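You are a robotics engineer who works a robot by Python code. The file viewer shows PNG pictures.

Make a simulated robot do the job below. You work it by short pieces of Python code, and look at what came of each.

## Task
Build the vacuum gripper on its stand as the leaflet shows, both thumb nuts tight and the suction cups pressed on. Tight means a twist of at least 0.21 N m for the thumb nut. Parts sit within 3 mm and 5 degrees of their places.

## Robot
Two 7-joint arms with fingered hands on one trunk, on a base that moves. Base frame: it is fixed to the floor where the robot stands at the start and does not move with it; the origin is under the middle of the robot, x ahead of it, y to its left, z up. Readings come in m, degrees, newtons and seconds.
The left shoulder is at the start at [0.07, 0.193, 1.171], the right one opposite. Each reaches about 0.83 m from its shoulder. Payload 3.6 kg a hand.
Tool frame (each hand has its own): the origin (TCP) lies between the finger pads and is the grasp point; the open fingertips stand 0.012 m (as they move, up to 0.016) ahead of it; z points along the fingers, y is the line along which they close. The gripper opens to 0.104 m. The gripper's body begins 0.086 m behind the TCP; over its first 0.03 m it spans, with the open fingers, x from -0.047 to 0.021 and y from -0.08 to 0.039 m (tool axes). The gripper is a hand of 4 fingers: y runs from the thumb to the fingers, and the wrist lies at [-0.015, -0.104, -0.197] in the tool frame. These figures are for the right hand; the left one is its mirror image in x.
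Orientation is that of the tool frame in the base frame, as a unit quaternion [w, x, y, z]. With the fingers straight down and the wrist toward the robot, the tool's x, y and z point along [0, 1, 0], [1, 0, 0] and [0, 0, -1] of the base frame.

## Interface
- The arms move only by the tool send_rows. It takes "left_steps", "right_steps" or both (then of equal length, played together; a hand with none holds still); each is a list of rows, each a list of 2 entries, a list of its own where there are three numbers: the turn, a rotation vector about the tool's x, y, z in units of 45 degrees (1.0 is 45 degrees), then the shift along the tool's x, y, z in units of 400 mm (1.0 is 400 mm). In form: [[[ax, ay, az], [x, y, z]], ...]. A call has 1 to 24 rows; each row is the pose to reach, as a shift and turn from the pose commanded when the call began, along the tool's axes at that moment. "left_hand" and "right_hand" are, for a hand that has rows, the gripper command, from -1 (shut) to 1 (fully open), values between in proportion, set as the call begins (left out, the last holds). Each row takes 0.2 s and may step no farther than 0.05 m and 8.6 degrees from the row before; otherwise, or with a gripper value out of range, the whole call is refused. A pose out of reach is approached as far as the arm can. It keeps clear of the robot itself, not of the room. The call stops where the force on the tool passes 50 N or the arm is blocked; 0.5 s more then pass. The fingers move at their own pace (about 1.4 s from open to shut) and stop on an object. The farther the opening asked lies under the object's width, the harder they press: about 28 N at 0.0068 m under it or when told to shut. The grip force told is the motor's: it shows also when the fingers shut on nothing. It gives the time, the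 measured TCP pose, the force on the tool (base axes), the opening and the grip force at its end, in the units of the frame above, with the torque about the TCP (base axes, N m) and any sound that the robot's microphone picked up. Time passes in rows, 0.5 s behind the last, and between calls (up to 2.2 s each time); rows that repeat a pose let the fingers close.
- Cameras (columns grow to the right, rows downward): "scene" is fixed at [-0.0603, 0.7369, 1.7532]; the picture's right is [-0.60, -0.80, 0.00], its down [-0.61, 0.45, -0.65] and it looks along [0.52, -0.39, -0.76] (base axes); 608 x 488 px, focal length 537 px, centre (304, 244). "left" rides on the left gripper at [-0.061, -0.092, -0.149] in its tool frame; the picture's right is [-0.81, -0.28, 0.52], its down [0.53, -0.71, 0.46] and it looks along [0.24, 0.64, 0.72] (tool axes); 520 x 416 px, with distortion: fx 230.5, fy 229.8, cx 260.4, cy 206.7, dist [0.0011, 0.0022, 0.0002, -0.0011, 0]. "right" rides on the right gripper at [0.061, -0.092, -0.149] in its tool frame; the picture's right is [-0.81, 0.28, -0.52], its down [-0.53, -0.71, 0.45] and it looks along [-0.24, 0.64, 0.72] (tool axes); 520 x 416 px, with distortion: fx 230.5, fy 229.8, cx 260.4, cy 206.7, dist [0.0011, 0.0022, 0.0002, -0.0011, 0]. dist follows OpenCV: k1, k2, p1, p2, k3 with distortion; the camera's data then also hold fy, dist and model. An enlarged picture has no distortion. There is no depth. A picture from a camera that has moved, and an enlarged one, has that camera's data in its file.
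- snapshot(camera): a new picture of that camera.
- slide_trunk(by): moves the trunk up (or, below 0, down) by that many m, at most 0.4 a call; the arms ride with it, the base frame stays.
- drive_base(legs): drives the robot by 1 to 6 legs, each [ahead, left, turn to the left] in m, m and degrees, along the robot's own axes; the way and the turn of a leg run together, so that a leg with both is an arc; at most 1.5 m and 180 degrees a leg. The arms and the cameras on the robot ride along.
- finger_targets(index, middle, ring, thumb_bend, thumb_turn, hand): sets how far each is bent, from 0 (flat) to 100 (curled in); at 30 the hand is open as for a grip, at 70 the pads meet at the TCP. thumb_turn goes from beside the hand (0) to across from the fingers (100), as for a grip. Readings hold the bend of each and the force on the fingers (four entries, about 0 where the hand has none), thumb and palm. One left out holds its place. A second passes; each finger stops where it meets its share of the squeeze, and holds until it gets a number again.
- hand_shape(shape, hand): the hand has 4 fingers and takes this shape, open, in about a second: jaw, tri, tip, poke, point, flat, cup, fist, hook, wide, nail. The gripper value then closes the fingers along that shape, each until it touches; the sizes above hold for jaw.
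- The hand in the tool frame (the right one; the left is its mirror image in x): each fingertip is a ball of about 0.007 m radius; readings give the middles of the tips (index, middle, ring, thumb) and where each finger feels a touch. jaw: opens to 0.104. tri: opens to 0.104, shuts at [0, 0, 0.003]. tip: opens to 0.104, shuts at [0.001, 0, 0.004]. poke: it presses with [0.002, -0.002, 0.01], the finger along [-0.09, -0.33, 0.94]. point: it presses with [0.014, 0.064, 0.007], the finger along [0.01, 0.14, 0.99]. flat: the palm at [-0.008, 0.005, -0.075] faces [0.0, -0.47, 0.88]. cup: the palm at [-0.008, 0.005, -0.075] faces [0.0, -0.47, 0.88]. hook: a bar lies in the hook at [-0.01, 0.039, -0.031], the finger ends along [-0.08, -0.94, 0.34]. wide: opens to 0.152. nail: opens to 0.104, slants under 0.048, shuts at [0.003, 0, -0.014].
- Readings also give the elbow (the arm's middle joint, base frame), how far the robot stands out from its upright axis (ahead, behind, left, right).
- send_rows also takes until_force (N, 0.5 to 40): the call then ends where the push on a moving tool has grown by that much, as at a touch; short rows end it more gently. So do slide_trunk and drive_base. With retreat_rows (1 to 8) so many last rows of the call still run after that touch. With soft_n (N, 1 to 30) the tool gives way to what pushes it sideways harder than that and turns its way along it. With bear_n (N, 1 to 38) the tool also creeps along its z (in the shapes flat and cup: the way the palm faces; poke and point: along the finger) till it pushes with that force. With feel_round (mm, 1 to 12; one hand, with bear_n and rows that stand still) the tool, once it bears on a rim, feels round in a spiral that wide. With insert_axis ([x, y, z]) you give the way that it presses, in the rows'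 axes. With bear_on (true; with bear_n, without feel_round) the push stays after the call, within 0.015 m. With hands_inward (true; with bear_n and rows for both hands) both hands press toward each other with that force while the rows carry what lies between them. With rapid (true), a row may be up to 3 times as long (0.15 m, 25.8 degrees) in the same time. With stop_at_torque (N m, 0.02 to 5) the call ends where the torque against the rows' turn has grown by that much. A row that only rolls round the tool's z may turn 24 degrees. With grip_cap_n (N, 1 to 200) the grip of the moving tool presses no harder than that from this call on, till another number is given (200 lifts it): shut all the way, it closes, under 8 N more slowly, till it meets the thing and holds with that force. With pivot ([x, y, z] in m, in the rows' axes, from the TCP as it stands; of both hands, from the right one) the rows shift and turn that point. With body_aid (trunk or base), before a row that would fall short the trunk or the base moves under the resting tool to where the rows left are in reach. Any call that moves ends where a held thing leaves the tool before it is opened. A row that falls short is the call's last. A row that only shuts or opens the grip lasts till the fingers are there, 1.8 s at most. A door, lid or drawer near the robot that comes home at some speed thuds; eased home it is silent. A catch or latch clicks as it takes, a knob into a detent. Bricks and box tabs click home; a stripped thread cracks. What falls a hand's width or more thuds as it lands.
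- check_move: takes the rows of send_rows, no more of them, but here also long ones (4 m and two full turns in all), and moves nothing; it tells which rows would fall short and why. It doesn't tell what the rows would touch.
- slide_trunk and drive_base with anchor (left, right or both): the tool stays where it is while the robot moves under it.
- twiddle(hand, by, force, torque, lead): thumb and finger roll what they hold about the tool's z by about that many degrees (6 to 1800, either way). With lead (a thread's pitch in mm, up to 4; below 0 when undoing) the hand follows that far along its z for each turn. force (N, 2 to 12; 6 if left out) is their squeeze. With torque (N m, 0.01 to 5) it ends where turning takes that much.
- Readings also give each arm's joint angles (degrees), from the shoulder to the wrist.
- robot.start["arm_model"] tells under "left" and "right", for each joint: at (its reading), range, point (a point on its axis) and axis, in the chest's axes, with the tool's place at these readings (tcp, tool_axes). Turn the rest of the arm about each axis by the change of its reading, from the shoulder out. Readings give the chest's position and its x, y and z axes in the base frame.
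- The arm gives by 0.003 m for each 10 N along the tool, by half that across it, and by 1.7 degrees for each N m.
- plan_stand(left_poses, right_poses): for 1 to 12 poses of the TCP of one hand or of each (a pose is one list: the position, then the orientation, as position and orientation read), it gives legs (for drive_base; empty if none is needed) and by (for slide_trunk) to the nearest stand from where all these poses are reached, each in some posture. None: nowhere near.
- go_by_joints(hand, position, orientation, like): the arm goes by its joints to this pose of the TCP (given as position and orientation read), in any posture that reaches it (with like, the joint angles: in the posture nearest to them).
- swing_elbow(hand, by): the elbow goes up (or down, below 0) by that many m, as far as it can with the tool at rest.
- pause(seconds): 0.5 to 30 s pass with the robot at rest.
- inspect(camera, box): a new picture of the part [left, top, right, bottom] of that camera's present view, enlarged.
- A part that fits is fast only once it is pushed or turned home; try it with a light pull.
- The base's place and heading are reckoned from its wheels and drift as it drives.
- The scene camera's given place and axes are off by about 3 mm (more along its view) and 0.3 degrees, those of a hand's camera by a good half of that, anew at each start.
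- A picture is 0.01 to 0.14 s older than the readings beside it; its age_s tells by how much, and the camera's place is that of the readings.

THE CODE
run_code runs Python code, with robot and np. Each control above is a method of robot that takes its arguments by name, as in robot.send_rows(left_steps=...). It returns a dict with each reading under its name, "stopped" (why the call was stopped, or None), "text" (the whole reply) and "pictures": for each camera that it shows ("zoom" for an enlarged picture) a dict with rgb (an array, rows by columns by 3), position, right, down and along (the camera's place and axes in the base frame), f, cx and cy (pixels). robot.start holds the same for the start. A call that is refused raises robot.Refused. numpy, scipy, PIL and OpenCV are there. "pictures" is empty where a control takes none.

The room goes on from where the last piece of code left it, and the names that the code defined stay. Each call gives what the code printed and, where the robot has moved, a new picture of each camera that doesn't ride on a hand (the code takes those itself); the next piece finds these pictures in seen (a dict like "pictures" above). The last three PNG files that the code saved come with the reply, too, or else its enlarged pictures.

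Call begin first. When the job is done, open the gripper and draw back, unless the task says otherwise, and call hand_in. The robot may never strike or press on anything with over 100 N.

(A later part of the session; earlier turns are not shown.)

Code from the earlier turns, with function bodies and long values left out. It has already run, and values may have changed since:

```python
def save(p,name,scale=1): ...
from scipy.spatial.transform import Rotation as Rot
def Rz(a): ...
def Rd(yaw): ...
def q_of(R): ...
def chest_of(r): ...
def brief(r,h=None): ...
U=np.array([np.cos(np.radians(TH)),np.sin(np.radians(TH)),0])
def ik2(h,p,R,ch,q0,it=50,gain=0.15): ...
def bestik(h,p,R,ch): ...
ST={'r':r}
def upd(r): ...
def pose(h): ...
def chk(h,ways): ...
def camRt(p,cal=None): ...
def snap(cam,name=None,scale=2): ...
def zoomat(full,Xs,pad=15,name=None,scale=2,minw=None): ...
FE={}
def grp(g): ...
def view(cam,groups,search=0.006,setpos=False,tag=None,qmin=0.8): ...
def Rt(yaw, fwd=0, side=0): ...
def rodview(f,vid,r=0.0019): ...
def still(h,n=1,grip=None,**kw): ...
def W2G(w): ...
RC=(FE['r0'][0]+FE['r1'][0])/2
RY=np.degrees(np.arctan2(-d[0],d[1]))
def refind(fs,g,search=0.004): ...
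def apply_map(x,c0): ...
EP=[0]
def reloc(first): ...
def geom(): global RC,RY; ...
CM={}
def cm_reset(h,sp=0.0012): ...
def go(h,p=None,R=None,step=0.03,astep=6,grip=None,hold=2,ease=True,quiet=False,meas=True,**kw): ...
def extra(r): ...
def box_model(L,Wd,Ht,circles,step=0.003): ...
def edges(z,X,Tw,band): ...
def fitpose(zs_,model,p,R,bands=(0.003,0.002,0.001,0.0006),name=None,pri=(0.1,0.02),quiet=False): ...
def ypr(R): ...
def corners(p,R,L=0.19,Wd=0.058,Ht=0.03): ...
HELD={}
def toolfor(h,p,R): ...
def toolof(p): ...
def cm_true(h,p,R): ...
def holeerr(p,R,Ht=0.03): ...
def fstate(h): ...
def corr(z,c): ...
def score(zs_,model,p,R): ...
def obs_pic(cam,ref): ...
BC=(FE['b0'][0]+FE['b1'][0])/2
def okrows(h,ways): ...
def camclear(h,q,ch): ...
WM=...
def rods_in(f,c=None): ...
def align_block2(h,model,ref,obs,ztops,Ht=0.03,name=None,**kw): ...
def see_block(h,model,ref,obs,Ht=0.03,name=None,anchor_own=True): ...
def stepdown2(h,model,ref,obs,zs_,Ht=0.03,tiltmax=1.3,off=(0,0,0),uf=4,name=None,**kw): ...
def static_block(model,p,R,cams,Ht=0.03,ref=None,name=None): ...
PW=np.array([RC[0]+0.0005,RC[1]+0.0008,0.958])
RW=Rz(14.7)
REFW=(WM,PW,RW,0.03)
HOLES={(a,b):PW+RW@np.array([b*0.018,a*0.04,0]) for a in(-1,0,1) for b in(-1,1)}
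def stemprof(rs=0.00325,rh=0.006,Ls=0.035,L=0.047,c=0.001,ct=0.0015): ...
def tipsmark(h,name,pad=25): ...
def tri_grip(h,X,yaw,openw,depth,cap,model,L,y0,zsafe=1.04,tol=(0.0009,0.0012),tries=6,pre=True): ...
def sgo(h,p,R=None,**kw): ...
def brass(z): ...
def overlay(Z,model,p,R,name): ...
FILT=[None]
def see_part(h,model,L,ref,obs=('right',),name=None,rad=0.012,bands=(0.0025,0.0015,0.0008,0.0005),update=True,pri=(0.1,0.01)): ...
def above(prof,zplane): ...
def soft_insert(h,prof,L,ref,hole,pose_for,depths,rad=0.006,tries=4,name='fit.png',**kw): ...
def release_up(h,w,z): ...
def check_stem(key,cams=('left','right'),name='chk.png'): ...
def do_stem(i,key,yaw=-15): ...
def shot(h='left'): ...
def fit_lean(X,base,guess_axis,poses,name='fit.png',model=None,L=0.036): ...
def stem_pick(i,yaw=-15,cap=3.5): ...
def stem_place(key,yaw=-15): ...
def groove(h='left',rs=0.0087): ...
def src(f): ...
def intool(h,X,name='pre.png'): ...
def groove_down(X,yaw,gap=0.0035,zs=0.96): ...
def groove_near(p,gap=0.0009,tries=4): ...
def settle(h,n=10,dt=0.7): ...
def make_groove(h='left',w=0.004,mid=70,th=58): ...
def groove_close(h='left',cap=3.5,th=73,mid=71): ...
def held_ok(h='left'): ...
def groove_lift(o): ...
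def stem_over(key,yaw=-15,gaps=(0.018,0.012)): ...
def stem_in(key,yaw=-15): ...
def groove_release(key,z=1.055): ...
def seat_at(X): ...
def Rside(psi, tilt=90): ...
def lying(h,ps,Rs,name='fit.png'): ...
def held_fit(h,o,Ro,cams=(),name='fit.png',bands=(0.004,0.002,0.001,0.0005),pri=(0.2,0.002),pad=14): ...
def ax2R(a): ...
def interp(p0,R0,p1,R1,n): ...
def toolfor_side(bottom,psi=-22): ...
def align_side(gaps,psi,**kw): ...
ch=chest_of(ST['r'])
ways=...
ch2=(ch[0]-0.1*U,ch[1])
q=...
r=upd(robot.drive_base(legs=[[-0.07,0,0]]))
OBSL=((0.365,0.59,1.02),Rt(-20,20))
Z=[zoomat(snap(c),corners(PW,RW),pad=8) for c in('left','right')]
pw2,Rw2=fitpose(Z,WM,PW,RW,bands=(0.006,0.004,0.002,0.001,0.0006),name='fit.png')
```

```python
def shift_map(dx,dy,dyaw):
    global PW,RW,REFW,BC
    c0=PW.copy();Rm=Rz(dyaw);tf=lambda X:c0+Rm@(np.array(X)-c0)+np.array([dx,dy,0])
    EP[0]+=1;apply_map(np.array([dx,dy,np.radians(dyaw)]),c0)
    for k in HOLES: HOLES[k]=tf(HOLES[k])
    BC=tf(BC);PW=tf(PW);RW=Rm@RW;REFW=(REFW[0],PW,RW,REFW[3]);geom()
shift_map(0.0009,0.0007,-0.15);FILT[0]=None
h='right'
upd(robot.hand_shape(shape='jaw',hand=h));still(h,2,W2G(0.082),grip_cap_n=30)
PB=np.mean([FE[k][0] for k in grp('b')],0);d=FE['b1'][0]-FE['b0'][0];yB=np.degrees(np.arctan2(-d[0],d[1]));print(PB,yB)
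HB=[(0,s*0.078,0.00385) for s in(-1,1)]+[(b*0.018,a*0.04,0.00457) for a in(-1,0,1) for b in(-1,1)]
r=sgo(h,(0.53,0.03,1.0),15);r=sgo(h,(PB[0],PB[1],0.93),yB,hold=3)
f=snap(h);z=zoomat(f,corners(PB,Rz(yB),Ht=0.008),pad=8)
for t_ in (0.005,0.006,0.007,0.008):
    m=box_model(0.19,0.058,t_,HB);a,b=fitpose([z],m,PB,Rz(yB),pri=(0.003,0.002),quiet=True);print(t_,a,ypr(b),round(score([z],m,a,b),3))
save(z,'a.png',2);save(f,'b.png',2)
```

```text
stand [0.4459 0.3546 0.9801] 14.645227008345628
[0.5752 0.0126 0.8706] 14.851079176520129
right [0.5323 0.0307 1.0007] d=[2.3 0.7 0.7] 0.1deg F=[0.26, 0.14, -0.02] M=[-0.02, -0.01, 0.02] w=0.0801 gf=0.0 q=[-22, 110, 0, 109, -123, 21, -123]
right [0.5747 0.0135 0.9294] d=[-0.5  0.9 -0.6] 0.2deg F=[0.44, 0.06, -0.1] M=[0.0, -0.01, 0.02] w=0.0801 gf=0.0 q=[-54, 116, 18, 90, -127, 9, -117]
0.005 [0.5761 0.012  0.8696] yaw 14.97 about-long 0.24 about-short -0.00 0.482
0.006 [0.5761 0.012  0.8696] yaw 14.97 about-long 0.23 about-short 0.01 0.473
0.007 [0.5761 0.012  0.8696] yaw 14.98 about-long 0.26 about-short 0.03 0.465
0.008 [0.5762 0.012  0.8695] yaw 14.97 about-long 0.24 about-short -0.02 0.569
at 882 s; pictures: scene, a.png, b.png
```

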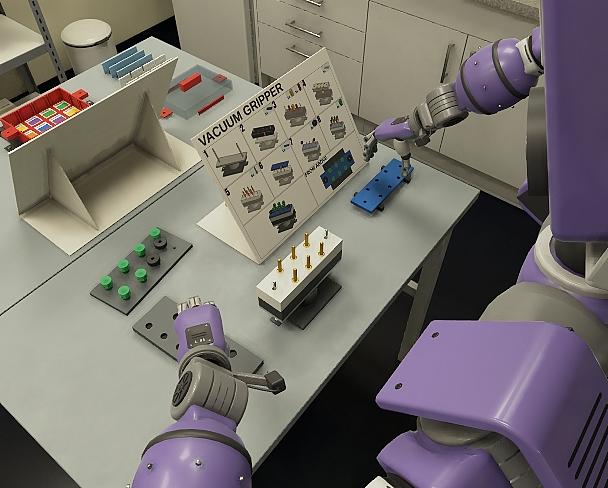

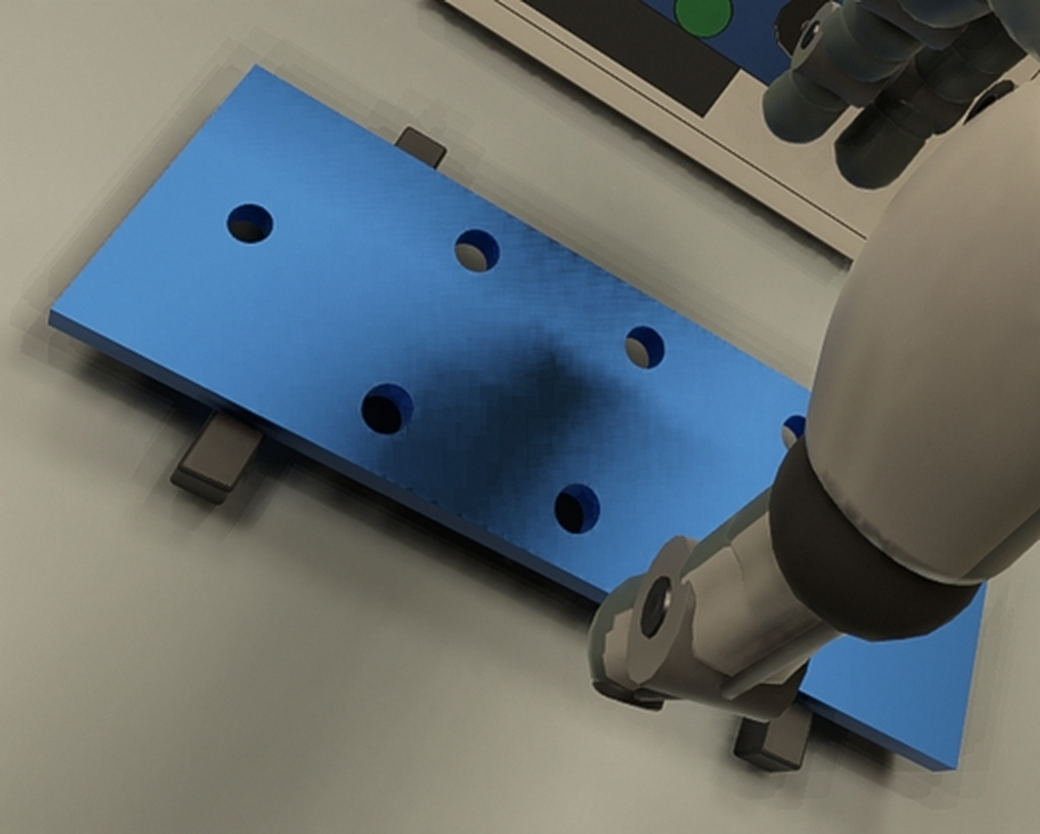

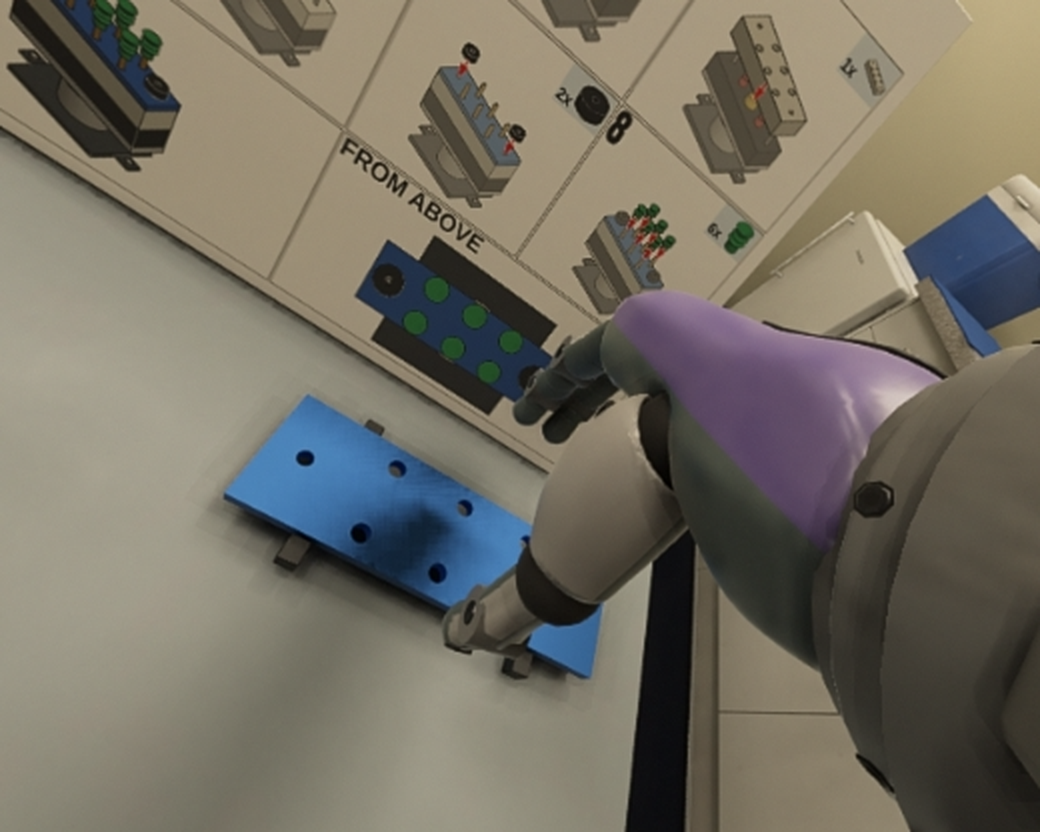

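```python
BM=box_model(0.19,0.058,0.008,HB);pb,Rb=fitpose([z],BM,PB,Rz(yB),pri=(0.001,np.array([0.002,0.002,0.0005])),quiet=True);print(pb,ypr(Rb))
print(ST['r']['right_elbow']);r=upd(robot.swing_elbow(hand='right',by=-0.08));cm_reset(h);print(r['right_elbow']);brief(r,h)
yB=14.95;tg=np.array([pb[0],pb[1],0.8705])+Rd(yB)@np.array([0.004,0,0])
ways=[(tg,yB),(tg+[0,0,0.06],yB),((0.53,0.05,1.0),15),((0.47,0.2,1.03),15),((0.4455,0.3547,1.02),15),((0.4455,0.3547,0.963),15)]
print(chk(h,ways))
r=sgo(h,tg+[0,0,0.018],yB,step=0.012,hold=3)
f=snap(h);z=zoomat(f,corners(pb,Rb,Ht=0.008),pad=8);pb,Rb=fitpose([z],BM,pb,Rb,pri=(0.001,np.array([0.002,0.002,0.0005])),name='fit.png');pt,Rt_=toolof(f);print(pb,ypr(Rb),Rt_.T@(pb-pt))
```

```text
[0.5762 0.012  0.8695] yaw 14.97 about-long 0.18 about-short -0.01
[0.2883, -0.0976, 1.3344]
[0.2722, -0.1151, 1.3101]
t=883.3 stopped=None
 right: p=[0.5752, 0.0131, 0.9301] yaw=15.0 tilt=0.1 F=[-0.1, 0.0, 0.0] M=[0.02, -0.01, 0.0] w=0.0801 gf=0.1 q=[-60.7, 109.3, 33.2, 91.3, -116.5, 16.9, -135.8]
right hand would fall short: row 1, 6 (row 1: joint 1, 5 at its end (1 is at the shoulder); short by 0.012 m and 0.0 degrees; another posture of the arm reaches the last pose; with body_aid the robot looks for a place from which the rows are in reach)
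right fingertips at the last pose, as now bent (base frame): [[0.492, 0.373, 0.959], [0.496, 0.356, 0.959], [0.501, 0.34, 0.963], [0.4, 0.342, 0.96]]
right [0.5748 0.0155 0.8897] d=[-0.3 -0.4  1.2] 0.1deg F=[0.28, 0.34, 0.14] M=[0.05, -0.03, 0.01] w=0.0801 gf=0.2 q=[-67, 117, 26, 85, -149, 8, -96]
fit: 320/349 inliers, rms 0.057 mm
[0.5766 0.0125 0.8688] yaw 14.97 about-long 0.16 about-short -0.11 [-0.0022  0.0007  0.0187]
at 885 s; pictures: scene, fit.png
```

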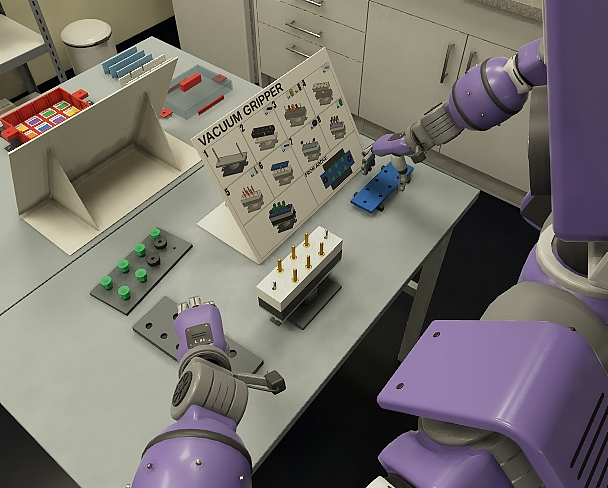

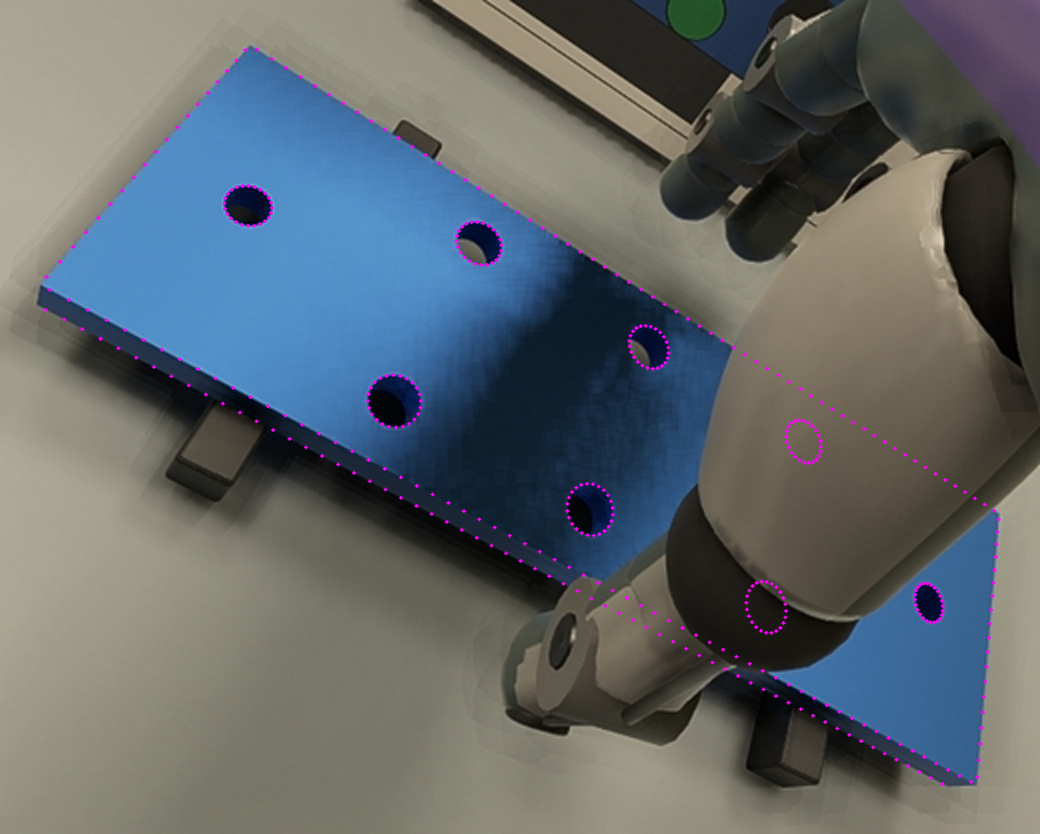

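```python
go(h,(0.575,0.015,0.95),None,quiet=True);r=go(h,(0.49,-0.01,1.02),15)
ch=chest_of(ST['r']);q,e,mg=ik2(h,(0.49,-0.01,1.02),Rd(15),ch,[50,90,-70,115,-125,33,-138],gain=0.02);print(q.round(0),e)
r=upd(robot.go_by_joints(hand=h,position=[0.49,-0.01,1.02],orientation=[float(x) for x in q_of(Rd(15))],like=[float(x) for x in q]));cm_reset(h);brief(r,h);print(extra(r),r['right_elbow'])
ways=[(tg+[0,0,0.06],yB),(tg,yB),(tg+[0,0,0.06],yB),((0.53,0.05,1.0),15),((0.47,0.2,1.03),15),((0.4455,0.3547,1.02),15),((0.4455,0.3547,0.963),15)]
print(chk(h,ways))
```

```text
right [ 0.4904 -0.0089  1.0172] d=[ 0.4  1.1 -2.8] 0.1deg F=[-0.59, 0.12, 0.33] M=[-0.03, -0.02, 0.04] w=0.0801 gf=0.1 q=[-6, 120, -26, 114, -142, 8, -100]
[  52.   99.  -63.  115. -111.   34. -150.] 2.903041051821586e-13
t=890.0 stopped=None
 right: p=[0.4899, -0.0099, 1.0202] yaw=15.2 tilt=0.1 F=[-0.4, 0.3, 0.5] M=[0.01, 0.03, -0.02] w=0.0801 gf=0.1 q=[49.9, 100.4, -60.0, 115.3, -110.4, 33.1, -150.1]
[] [0.1538, -0.1684, 1.329]
every row is in reach
right fingertips at the last pose, as now bent (base frame): [[0.492, 0.373, 0.958], [0.496, 0.356, 0.958], [0.502, 0.34, 0.962], [0.401, 0.342, 0.959]]
at 890 s; pictures: scene
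```

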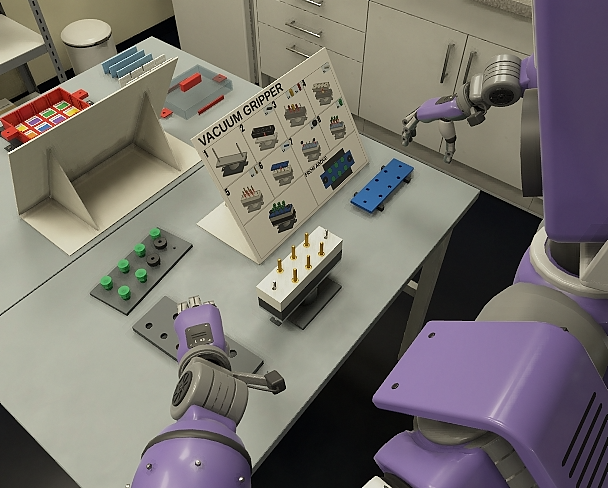

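```python
r=sgo(h,tg+[0,0,0.06],yB);r=sgo(h,tg+[0,0,0.018],yB,step=0.012,hold=3)
def see_plate(pb,Rb,name='fit.png',zfix=0.0005):
    f=snap(h);z=zoomat(f,corners(pb,Rb,Ht=0.008),pad=8);pb,Rb=fitpose([z],BM,pb,Rb,pri=(0.002,np.array([0.002,0.002,zfix])),name=name,quiet=True);pt,Rt_=toolof(f)
    print(pb,ypr(Rb),'in tool',(Rt_.T@(pb-pt)*1000).round(1),round(score([z],BM,pb,Rb),2));return pb,Rb,pt,Rt_
pb,Rb,pt,Rt_=see_plate(pb,Rb)
tg=np.array([pb[0],pb[1],pb[2]+0.0003])+Rd(yB)@np.array([0.004,0,0])
r=sgo(h,tg,yB,step=0.005,hold=3,until_force=4,grip=W2G(0.072))
pb,Rb,pt,Rt_=see_plate(pb,Rb);fstate(h)
```

```text
right [0.5739 0.018  0.9303] d=[-1.2  2.1 -0.2] 0.4deg F=[0.58, 0.1, -0.3] M=[0.03, -0.02, 0.0] w=0.0801 gf=0.1 q=[49, 75, -58, 92, -118, 36, -154]
right [0.5778 0.0137 0.8882] d=[ 2.7 -2.2 -0.3] 0.4deg F=[-0.06, 0.06, -0.16] M=[-0.01, 0.01, -0.01] w=0.0801 gf=0.0 q=[47, 72, -60, 86, -120, 31, -155]
[0.5764 0.0127 0.871 ] yaw 14.98 about-long 0.18 about-short -0.12 in tool [-0.2 -1.  18.7] 0.6
right [0.5766 0.0155 0.8705] d=[ 1.2 -1.1 -0.8] 0.3deg F=[0.0, 0.18, 0.11] M=[0.01, 0.0, -0.02] w=0.0723 gf=0.0 q=[46, 70, -60, 84, -120, 29, -156]
[0.5766 0.0128 0.8694] yaw 15.05 about-long 0.13 about-short -0.09 in tool [-2.3 -0.8  1.4] 0.59
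  w 0.0723 gf 0.0 [0.0, 0.0, 0.0, 0.0, 0.1, 0.0] [[0.0056, 0.0424, 0.0033], [-0.0102, 0.043, 0.0043], [-0.0276, 0.0438, 0.0002], [-0.0003, -0.0434, 0.0034]] F [0.0, 0.18, 0.11] []
at 895 s; pictures: scene, fit.png
```

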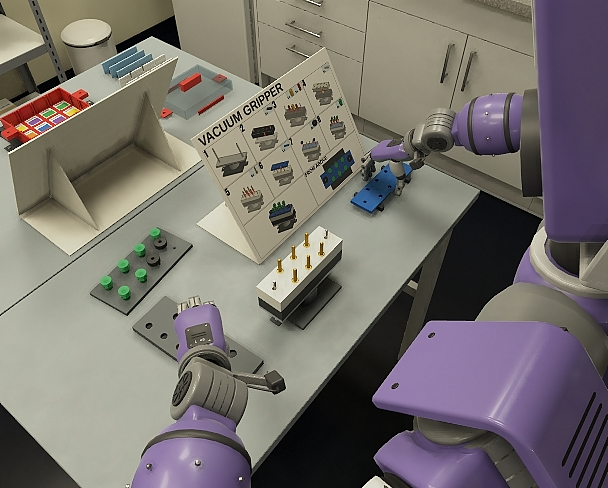

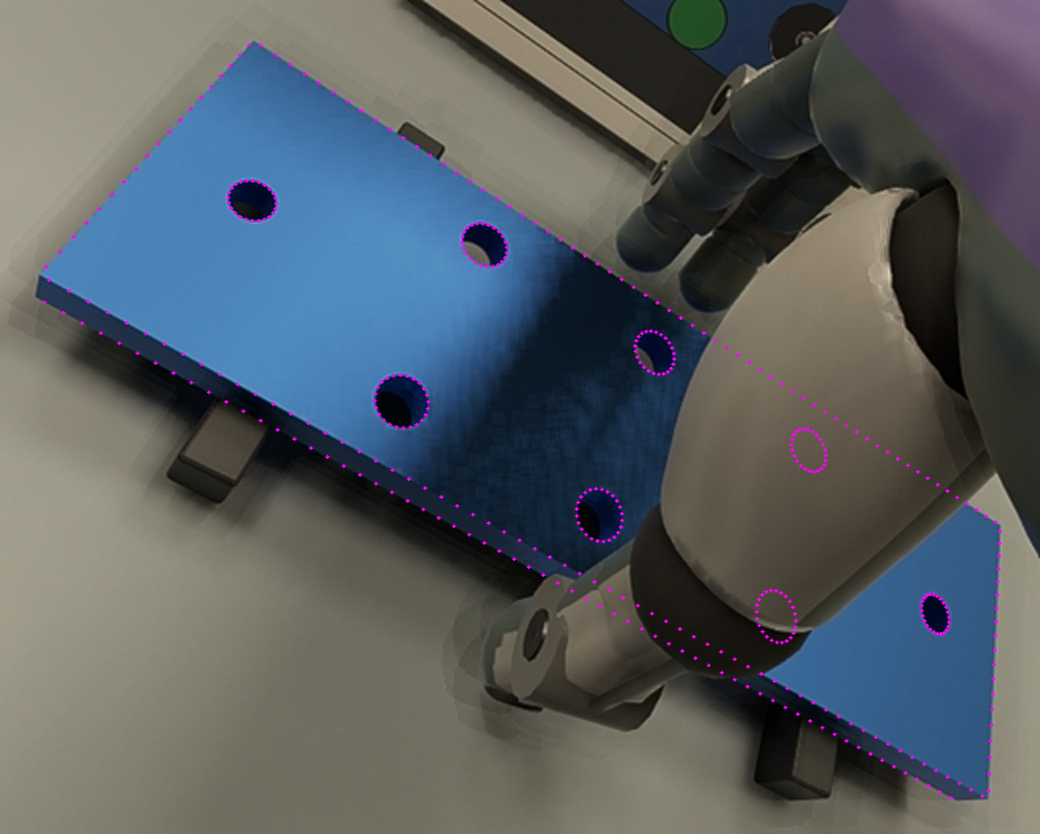

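```python
go(h,CM[h]['p']+[0,0,-0.0016],None,quiet=True,meas=False,hold=3);pb,Rb,pt,Rt_=see_plate(pb,Rb)
r=still(h,3,-1,grip_cap_n=14);settle(h);fstate(h);print(ST['r']['right_touch'])
pb,Rb,pt,Rt_=see_plate(pb,Rb,zfix=0.002)
r=go(h,CM[h]['p']+[0,0,0.012],None,step=0.003);fstate(h)
o_=Rt_.T@(pb-pt);Ro_=Rt_.T@Rb;pt,Rt_=pose(h);pb,Rb,pt,Rt_=see_plate(pt+Rt_@o_,Rt_@Ro_,zfix=0.002);HELD[h]=(Rt_.T@(pb-pt),Rt_.T@Rb)
```

```text
[0.5764 0.0128 0.8702] yaw 15.04 about-long 0.16 about-short -0.07 in tool [-2.2 -0.7 -0.7] 0.58
  w 0.0517 gf 14.0 [7.4, 4.0, 2.0, 0.1, 13.3, 0.1] [[0.0058, 0.0325, 0.0041], [-0.0112, 0.0319, 0.0046], [-0.0277, 0.0319, -0.0001], [0.0005, -0.036, 0.0026]] F [0.41, -0.25, 0.17] []
[[0.0063, 0.0282, 0.0042], [-0.0111, 0.0269, 0.0043], [-0.0271, 0.027, 0.0007], [0.0014, -0.0294, 0.0031]]
[0.5755 0.0127 0.8701] yaw 14.07 about-long 0.15 about-short -0.07 in tool [-2.  -1.5 -0.7] 0.56
right [0.5774 0.0144 0.8823] d=[ 1.6 -1.9  0.8] 0.1deg F=[0.15, 0.19, -2.25] M=[-0.02, 0.0, 0.01] w=0.0509 gf=13.8 q=[46, 71, -60, 85, -120, 30, -156]
  w 0.0509 gf 13.8 [7.1, 4.1, 2.1, 0.1, 13.4, 0.0] [[0.0058, 0.0325, 0.0041], [-0.0112, 0.0319, 0.0046], [-0.0269, 0.0319, -0.0006], [-0.0001, -0.0356, 0.0029]] F [0.15, 0.19, -2.25] []
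[0.5758 0.0122 0.8827] yaw 14.68 about-long 0.24 about-short -0.60 in tool [-2.2 -1.5 -0.4] 0.56
at 900 s; pictures: scene, fit.png
```

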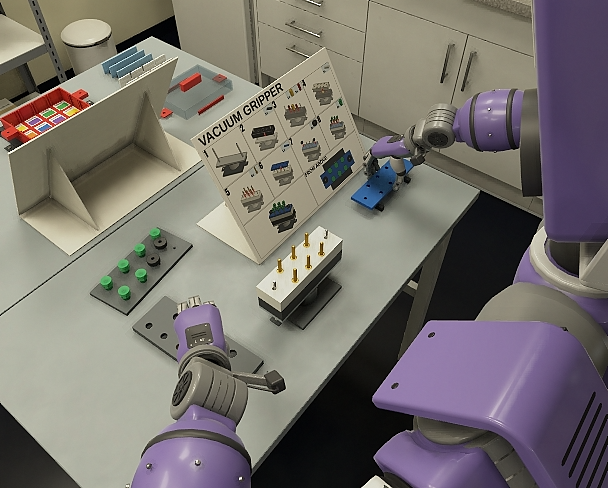

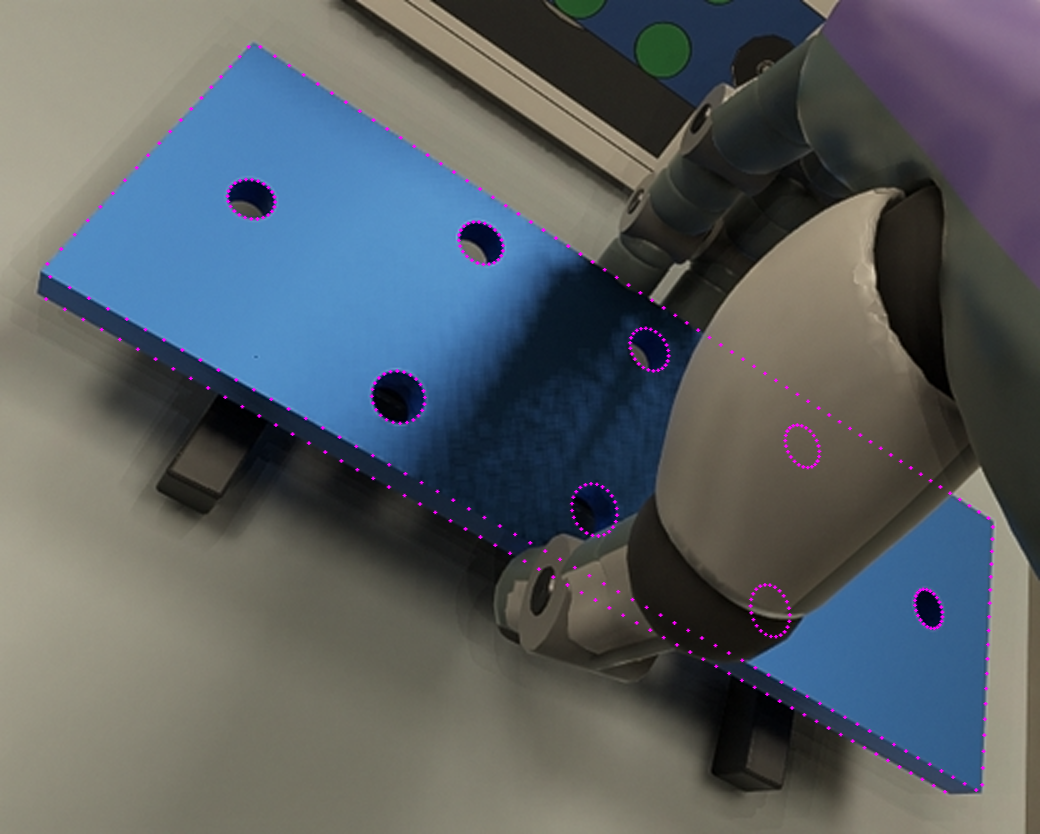

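```python
c=CM[h]['p'];sgo(h,(c[0]-0.01,c[1],0.95),None,step=0.015,quiet=True);sgo(h,(0.53,0.05,1.035),15,step=0.02);sgo(h,(0.48,0.2,1.035),15,step=0.02)
r=sgo(h,*toolfor(h,(RC[0],RC[1],1.03),Rz(RY)),step=0.02,hold=3);fstate(h)
p,R=see_block(h,BM,REFW,('left',),Ht=0.008,name='fit.png');print(holeerr(p,R,0.008),ypr(R),(PW-RC)*1000,ypr(RW))
snap('left','a.png');snap('right','b.png')
```

```text
right [0.5292 0.0491 1.0362] d=[-0.8 -0.9  1.2] 0.3deg F=[-0.28, 0.06, -1.72] M=[0.0, -0.03, 0.02] w=0.0512 gf=14.4 q=[53, 87, -52, 113, -116, 48, -145]
right [0.4787 0.2002 1.0366] d=[-1.3  0.2  1.6] 0.4deg F=[-0.38, -0.2, -2.13] M=[-0.04, 0.0, 0.0] w=0.0512 gf=14.1 q=[58, 67, -55, 129, -136, 75, -120]
right [0.4468 0.3558 1.0303] d=[-0.  -1.4  0.7] 0.3deg F=[0.04, 0.1, -2.64] M=[-0.01, 0.02, -0.02] w=0.0508 gf=14.2 q=[65, 36, -65, 124, -149, 96, -109]
  w 0.0508 gf 14.2 [7.0, 4.1, 2.0, 0.0, 13.2, 0.0] [[0.0073, 0.0319, 0.0041], [-0.0112, 0.0319, 0.0046], [-0.0284, 0.0326, 0.0004], [-0.0001, -0.0356, 0.0029]] F [0.04, 0.1, -2.64] []
   slip [-0.2 -0.2 -0.6] obs only [-0.1  0.1  0.1] reading [-1.9  2.7  1.6] [0.35]
[[1.2, -4.1, 41.7], [3.7, -3.3, 40.9]] yaw 13.70 about-long -0.48 about-short -0.34 [  0.5021   0.7987 -22.1409] yaw 14.55 about-long 0.00 about-short 0.00
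at 909 s; pictures: scene, fit.png, a.png, b.png
```

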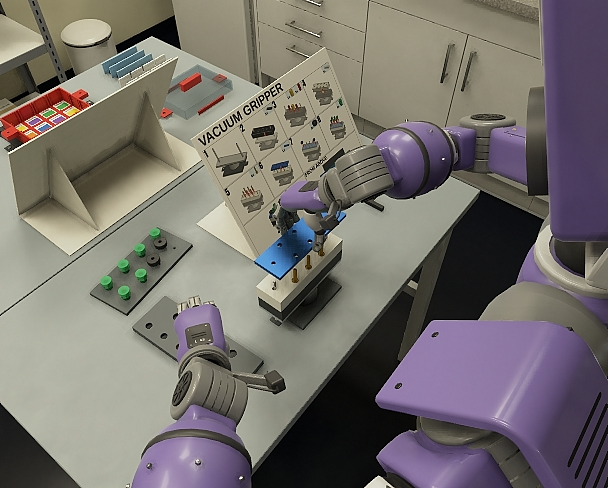

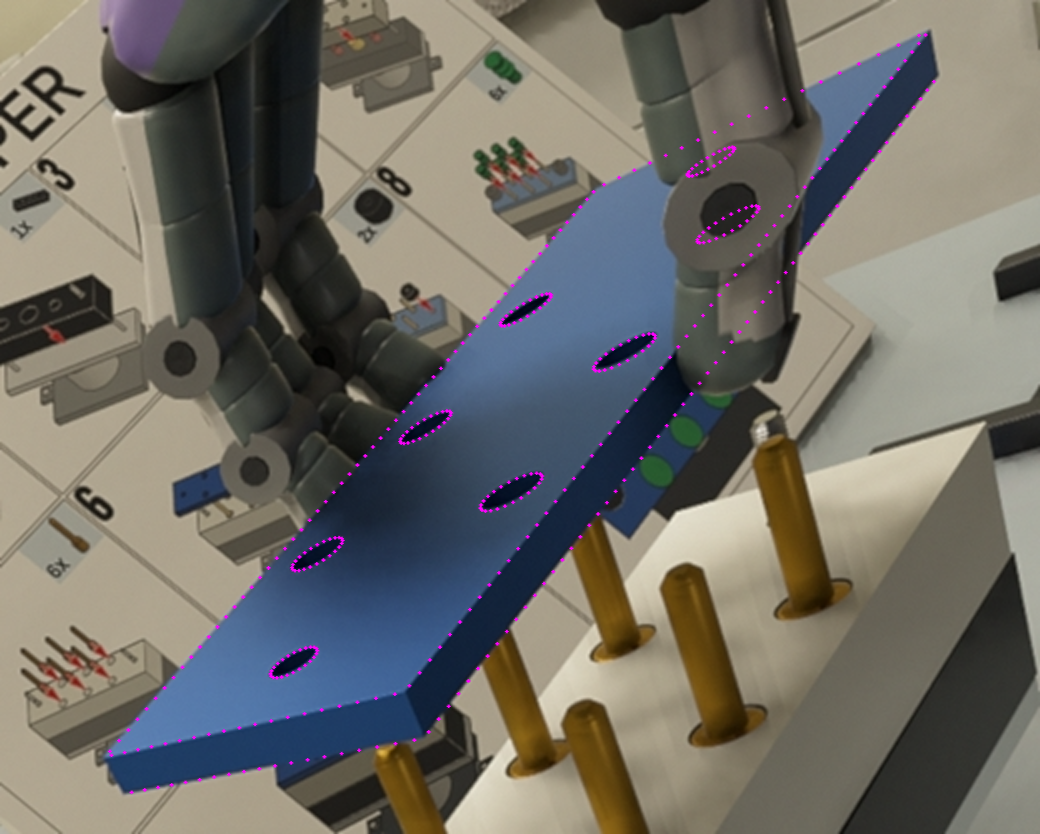

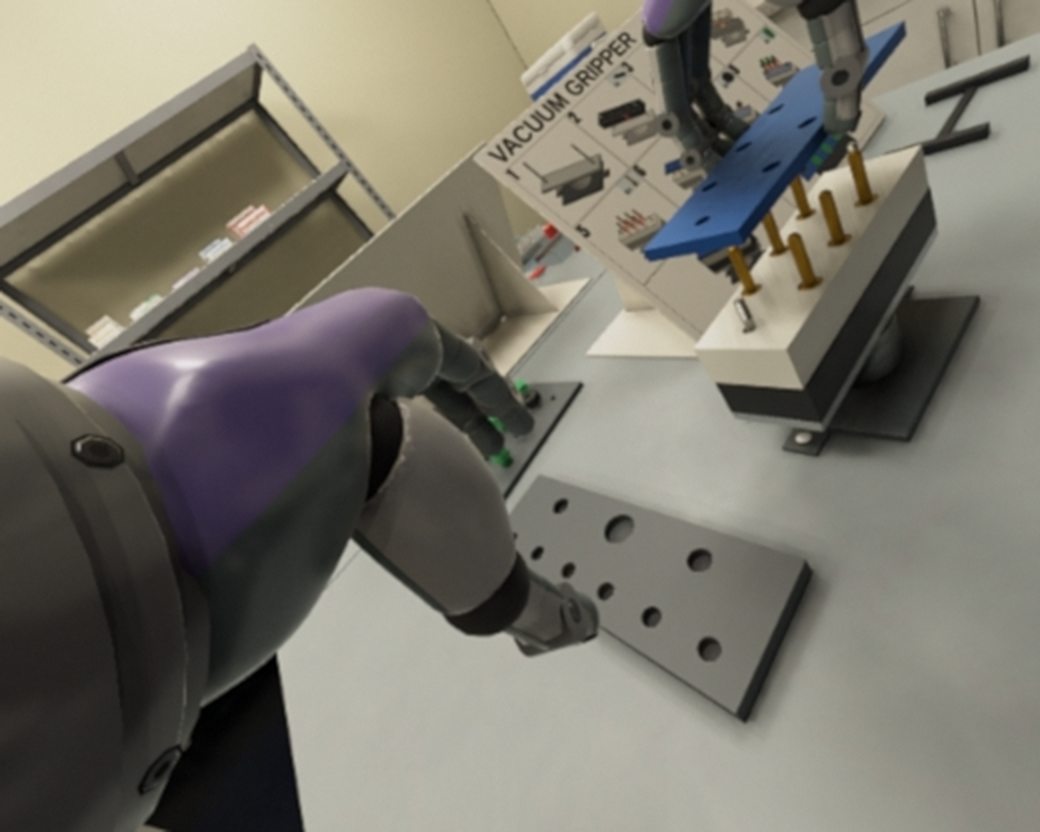

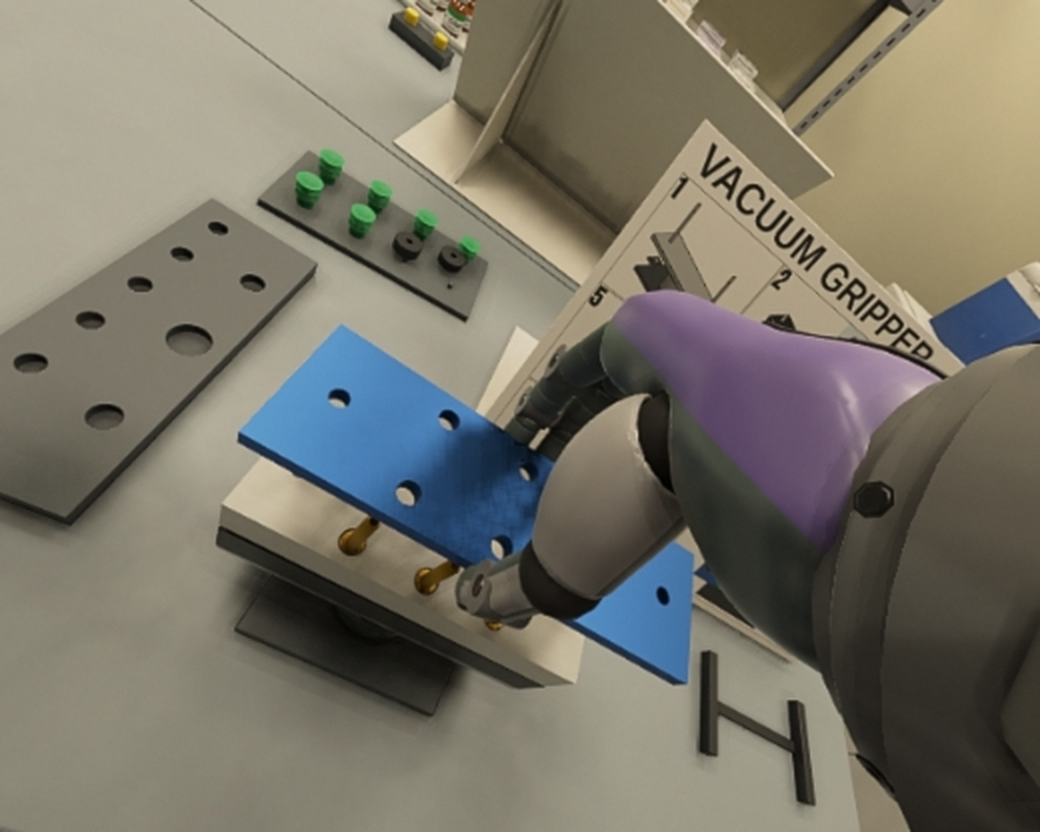

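```python
def hidden_by(camw,Xw,p,R,half=(0.029,0.095),Ht=0.008,m=0.0012):
    o=R.T@(camw-p);D=(Xw-camw)@R;lo=np.array([-half[0]-m,-half[1]-m,-Ht-m]);hi=np.array([half[0]+m,half[1]+m,m])
    with np.errstate(all='ignore'):
        t1=(lo-o)/D;t2=(hi-o)/D
    a=np.minimum(t1,t2).max(1);b=np.maximum(t1,t2).min(1);return (a<b)&(a<1.02)
def ref_under(p,R):
    def m(camp):
        Pt,Tn=WM(camp);ok=~hidden_by(PW+RW@camp,Pt@RW.T+PW,p,R);return Pt[ok],Tn[ok]
    return (m,PW,RW,REFW[3])
def bestfit(Z,model,p,R,pri,starts=((0,0,0),),bands=(0.002,0.001,0.0006)):
    best=None
    for s in starts:
        a,b=fitpose(Z,model,p+np.array(s),R,bands=bands,pri=pri,quiet=True);sc=score(Z,model,a,b)
        if best is None or sc>best[2]: best=(a,b,sc)
    return best
def anchor2(f,ref):
    model,p,R,Ht=ref;z=zoomat(f,corners(p,R,Ht=Ht),pad=6)
    a=bestfit([z],model,p,R,(0.002,0.001),bands=(0.0025,0.0012,0.0006));b=bestfit([z],model,p,R,(0.002,0.001),bands=(0.004,0.0025,0.0012,0.0006))
    p1,R1,sc=a if a[2]>=b[2] else b
    Rn=R@R1.T;return (Rn,p-Rn@p1),sc,(p-p1)
def see_plate3(h='right',cams=('left','scene'),name='fit.png',verbose=True):
    f=snap(h);pt0,Rt0=toolof(f);o,Ro=HELD[h];p,R=pt0+Rt0@o,Rt0@Ro
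    z=zoomat(f,corners(p,R,Ht=0.008),pad=8);p1,R1=fitpose([z],BM,p,R,quiet=True)
    slip=np.degrees(Rot.from_matrix(R1@R.T).as_rotvec());HELD[h]=(Rt0.T@(p1-pt0),Rt0.T@R1)
    ref=ref_under(p1,R1);Z=[];out=[]
    c,sa,da=anchor2(f,ref);own=(c[0]@p1+c[1],c[0]@R1);out.append((h,sa,da,own[0],own[1],score([z],BM,p1,R1)))
    if sa>0.25: Z.append(corr(z,c))
    for cam in cams:
        fo=snap(cam);c,sa,da=anchor2(fo,ref);zo=corr(zoomat(fo,corners(p1,R1,Ht=0.008),pad=5),c)
        cands=[bestfit([zo],BM,a,b,(0.003,0.002 if cam!='scene' else np.array([0.002,0.002,0.0005])),bands=bd) for a,b in(own,(p1,R1)) for bd in((0.002,0.001,0.0006),(0.004,0.002,0.001,0.0006))]
        a,b,sc=max(cands,key=lambda c:c[2]);out.append((cam,sa,da,a,b,sc));Z.append(zo)
    cands=[bestfit(Z,BM,o_[3],o_[4],(0.003,0.002),bands=(0.001,0.0006)) for o_ in out];p2,R2,sc=max(cands,key=lambda c:c[2])
    if verbose:
        for cam,sa,da,a,b,s_ in out: print(f'     {cam}: anchor {sa:.2f} {(da*1000).round(1)} plate-joint {((a-p2)*1000).round(1)} {ypr(b)} {s_:.2f}')
    if name: overlay(Z,BM,p2,R2,name)
    print('   slip',slip.round(1),'vs block',(RW.T@(p2-PW)*1000).round(1),ypr(R2),'rods',holeerr(p2,R2,0.008),round(sc,2))
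    return p2,R2
p,R=see_plate3()
```

```text
right: anchor 0.83 [-0.4 -0.6 -0.4] plate-joint [-0.   0.   0.1] yaw 13.91 about-long -0.35 about-short -0.19 0.56
     left: anchor 0.58 [ 0.7 -0.7 -1.1] plate-joint [ 2.3 -1.8 -1.1] yaw 13.78 about-long -0.45 about-short -0.31 0.36
     scene: anchor 0.78 [-0.1  0.1  0.2] plate-joint [ 0.4 -0.3 -0.6] yaw 13.89 about-long -0.24 about-short -0.19 0.58
   slip [ 0. -0.  0.] vs block [-1.1 -2.2 72.6] yaw 13.92 about-long -0.25 about-short -0.15 rods [[-0.9, -2.0, 42.7], [1.0, -1.3, 42.3]] 0.46
at 909 s; pictures: fit.png
```

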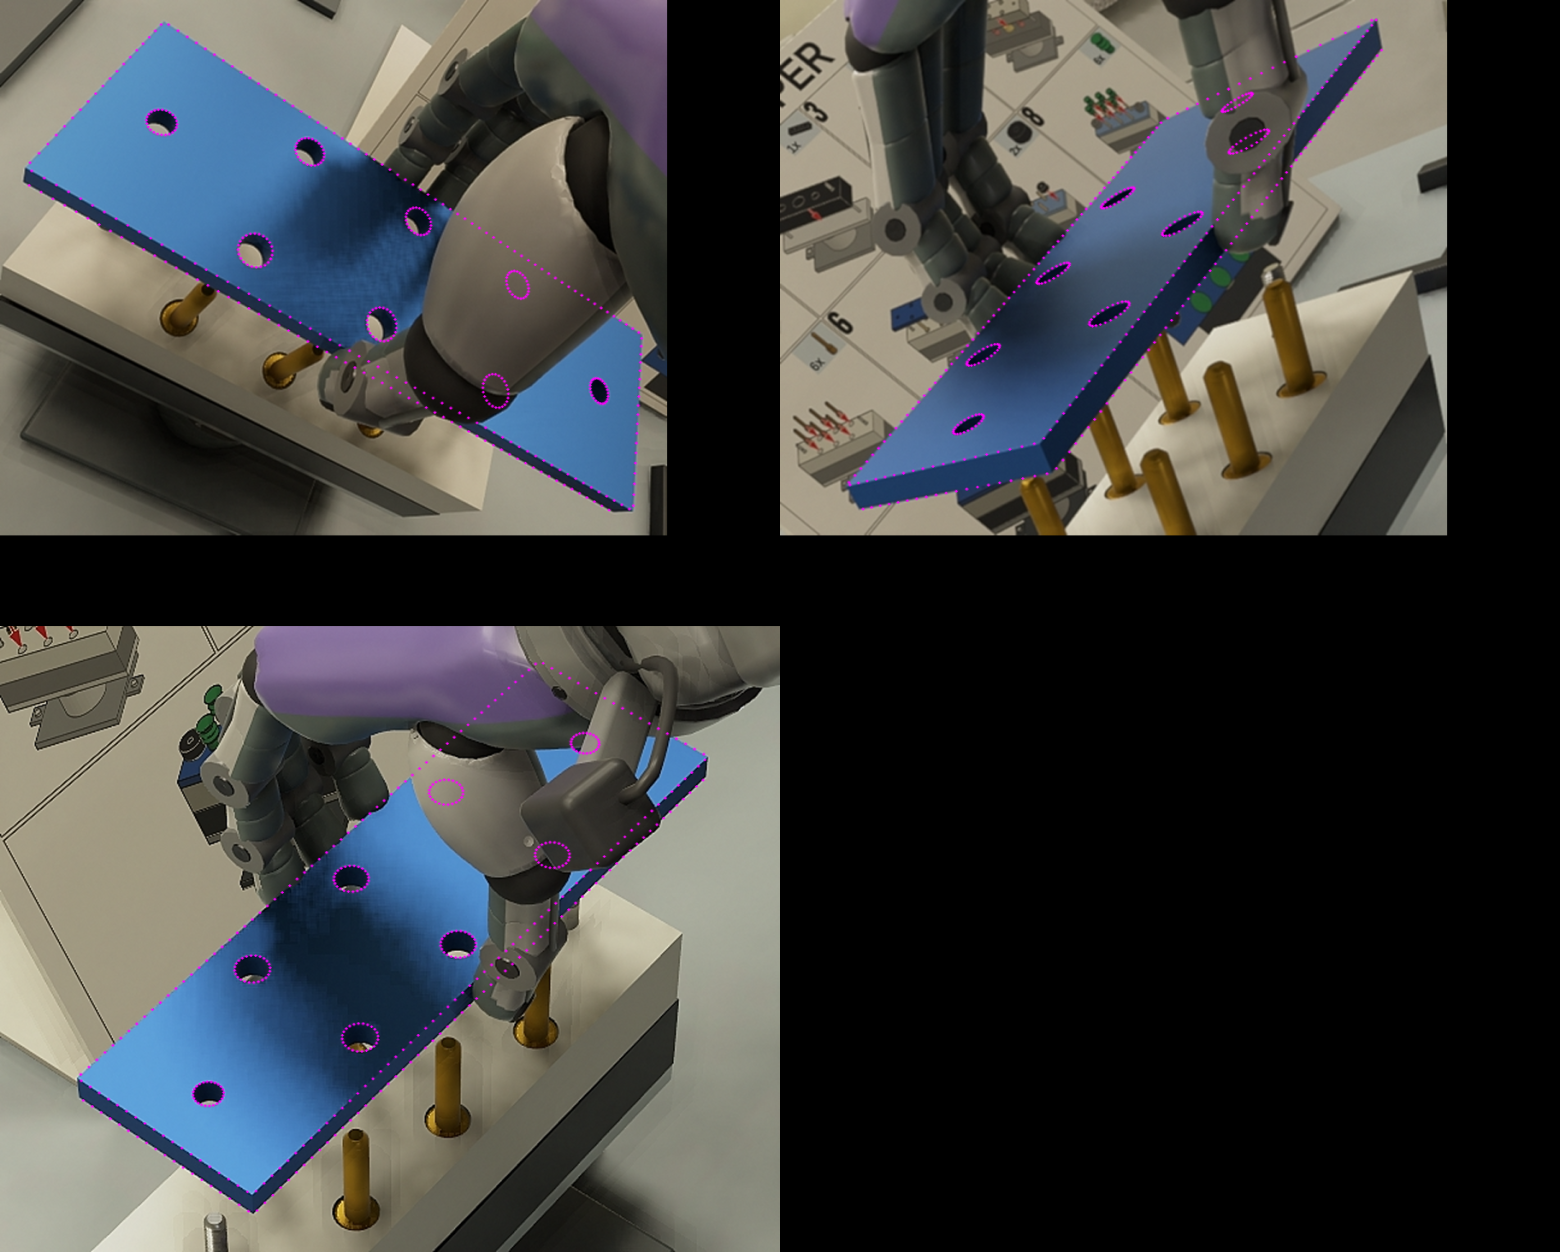

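```python
def plate_to(zt,mix=0.4,uf=None,step=0.006,verbose=False,off=(0,0,0)):
    c=RC+(PW-RC)*mix;kw=dict(until_force=uf,ease=False) if uf else {}
    r=go(h,*toolfor(h,np.array([c[0],c[1],zt])+off,Rz(RY)),step=step,meas=False,quiet=True,hold=3,**kw)
    print(zt,'F',r.get(h+'_mean force',r[h+'_contact_force']),'M',r[h+'_torque'],r[h+'_finger forces'])
    p,R=see_plate3(verbose=verbose);return r,p,R
for zt in (1.015,1.008,1.005,1.0025):
    r,p,R=plate_to(zt,verbose=zt<1.003);cm_true(h,*toolfor(h,p,R))
```

```text
1.015 F [0.39, -0.21, -1.83] M [0.01, 0.02, -0.01] [7.9, 3.8, 1.9, 0.1, 13.6, 0.0]
   slip [0.7 0.2 0.2] vs block [-1.4 -0.9 57.1] yaw 14.69 about-long -0.05 about-short 1.05 rods [[-0.6, -0.3, 25.5], [-0.8, -0.2, 28.5]] 0.42
1.008 F [-0.14, -0.25, -2.18] M [0.01, -0.01, 0.01] [7.9, 3.8, 1.9, 0.0, 13.6, 0.1]
   slip [ 0. -0. -0.] vs block [-0.7 -0.1 50. ] yaw 14.65 about-long -0.03 about-short 0.17 rods [[-0.1, 0.4, 19.5], [-0.2, 0.6, 20.1]] 0.4
1.005 F [0.03, 0.01, -2.12] M [0.02, -0.01, 0.0] [7.9, 3.8, 1.9, 0.0, 13.7, 0.0]
   slip [0. 0. 0.] vs block [ 0.1 -0.7 46.8] yaw 14.64 about-long -0.19 about-short 0.13 rods [[0.8, 0.0, 16.4], [0.8, 0.2, 16.9]] 0.41
1.0025 F [-0.19, -0.02, -2.17] M [0.01, -0.02, 0.01] [7.9, 3.8, 1.9, 0.1, 13.6, 0.0]
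     right: anchor 0.81 [-0.4 -0.6  0.9] plate-joint [-0.1 -0.   0.1] yaw 14.65 about-long -0.15 about-short 0.13 0.57
     left: anchor 0.61 [ 0.6 -0.8 -1.1] plate-joint [ 2.1 -2.  -1.3] yaw 14.41 about-long -0.54 about-short -0.14 0.37
     scene: anchor 0.77 [-0.1  0.1  0.2] plate-joint [ 0.6 -0.4 -0.9] yaw 14.64 about-long -0.16 about-short 0.12 0.55
   slip [-0.  0. -0.] vs block [ 0.1 -0.7 44.1] yaw 14.63 about-long -0.14 about-short 0.09 rods [[0.8, 0.0, 13.8], [0.8, 0.2, 14.1]] 0.43
at 914 s; pictures: scene, fit.png
```

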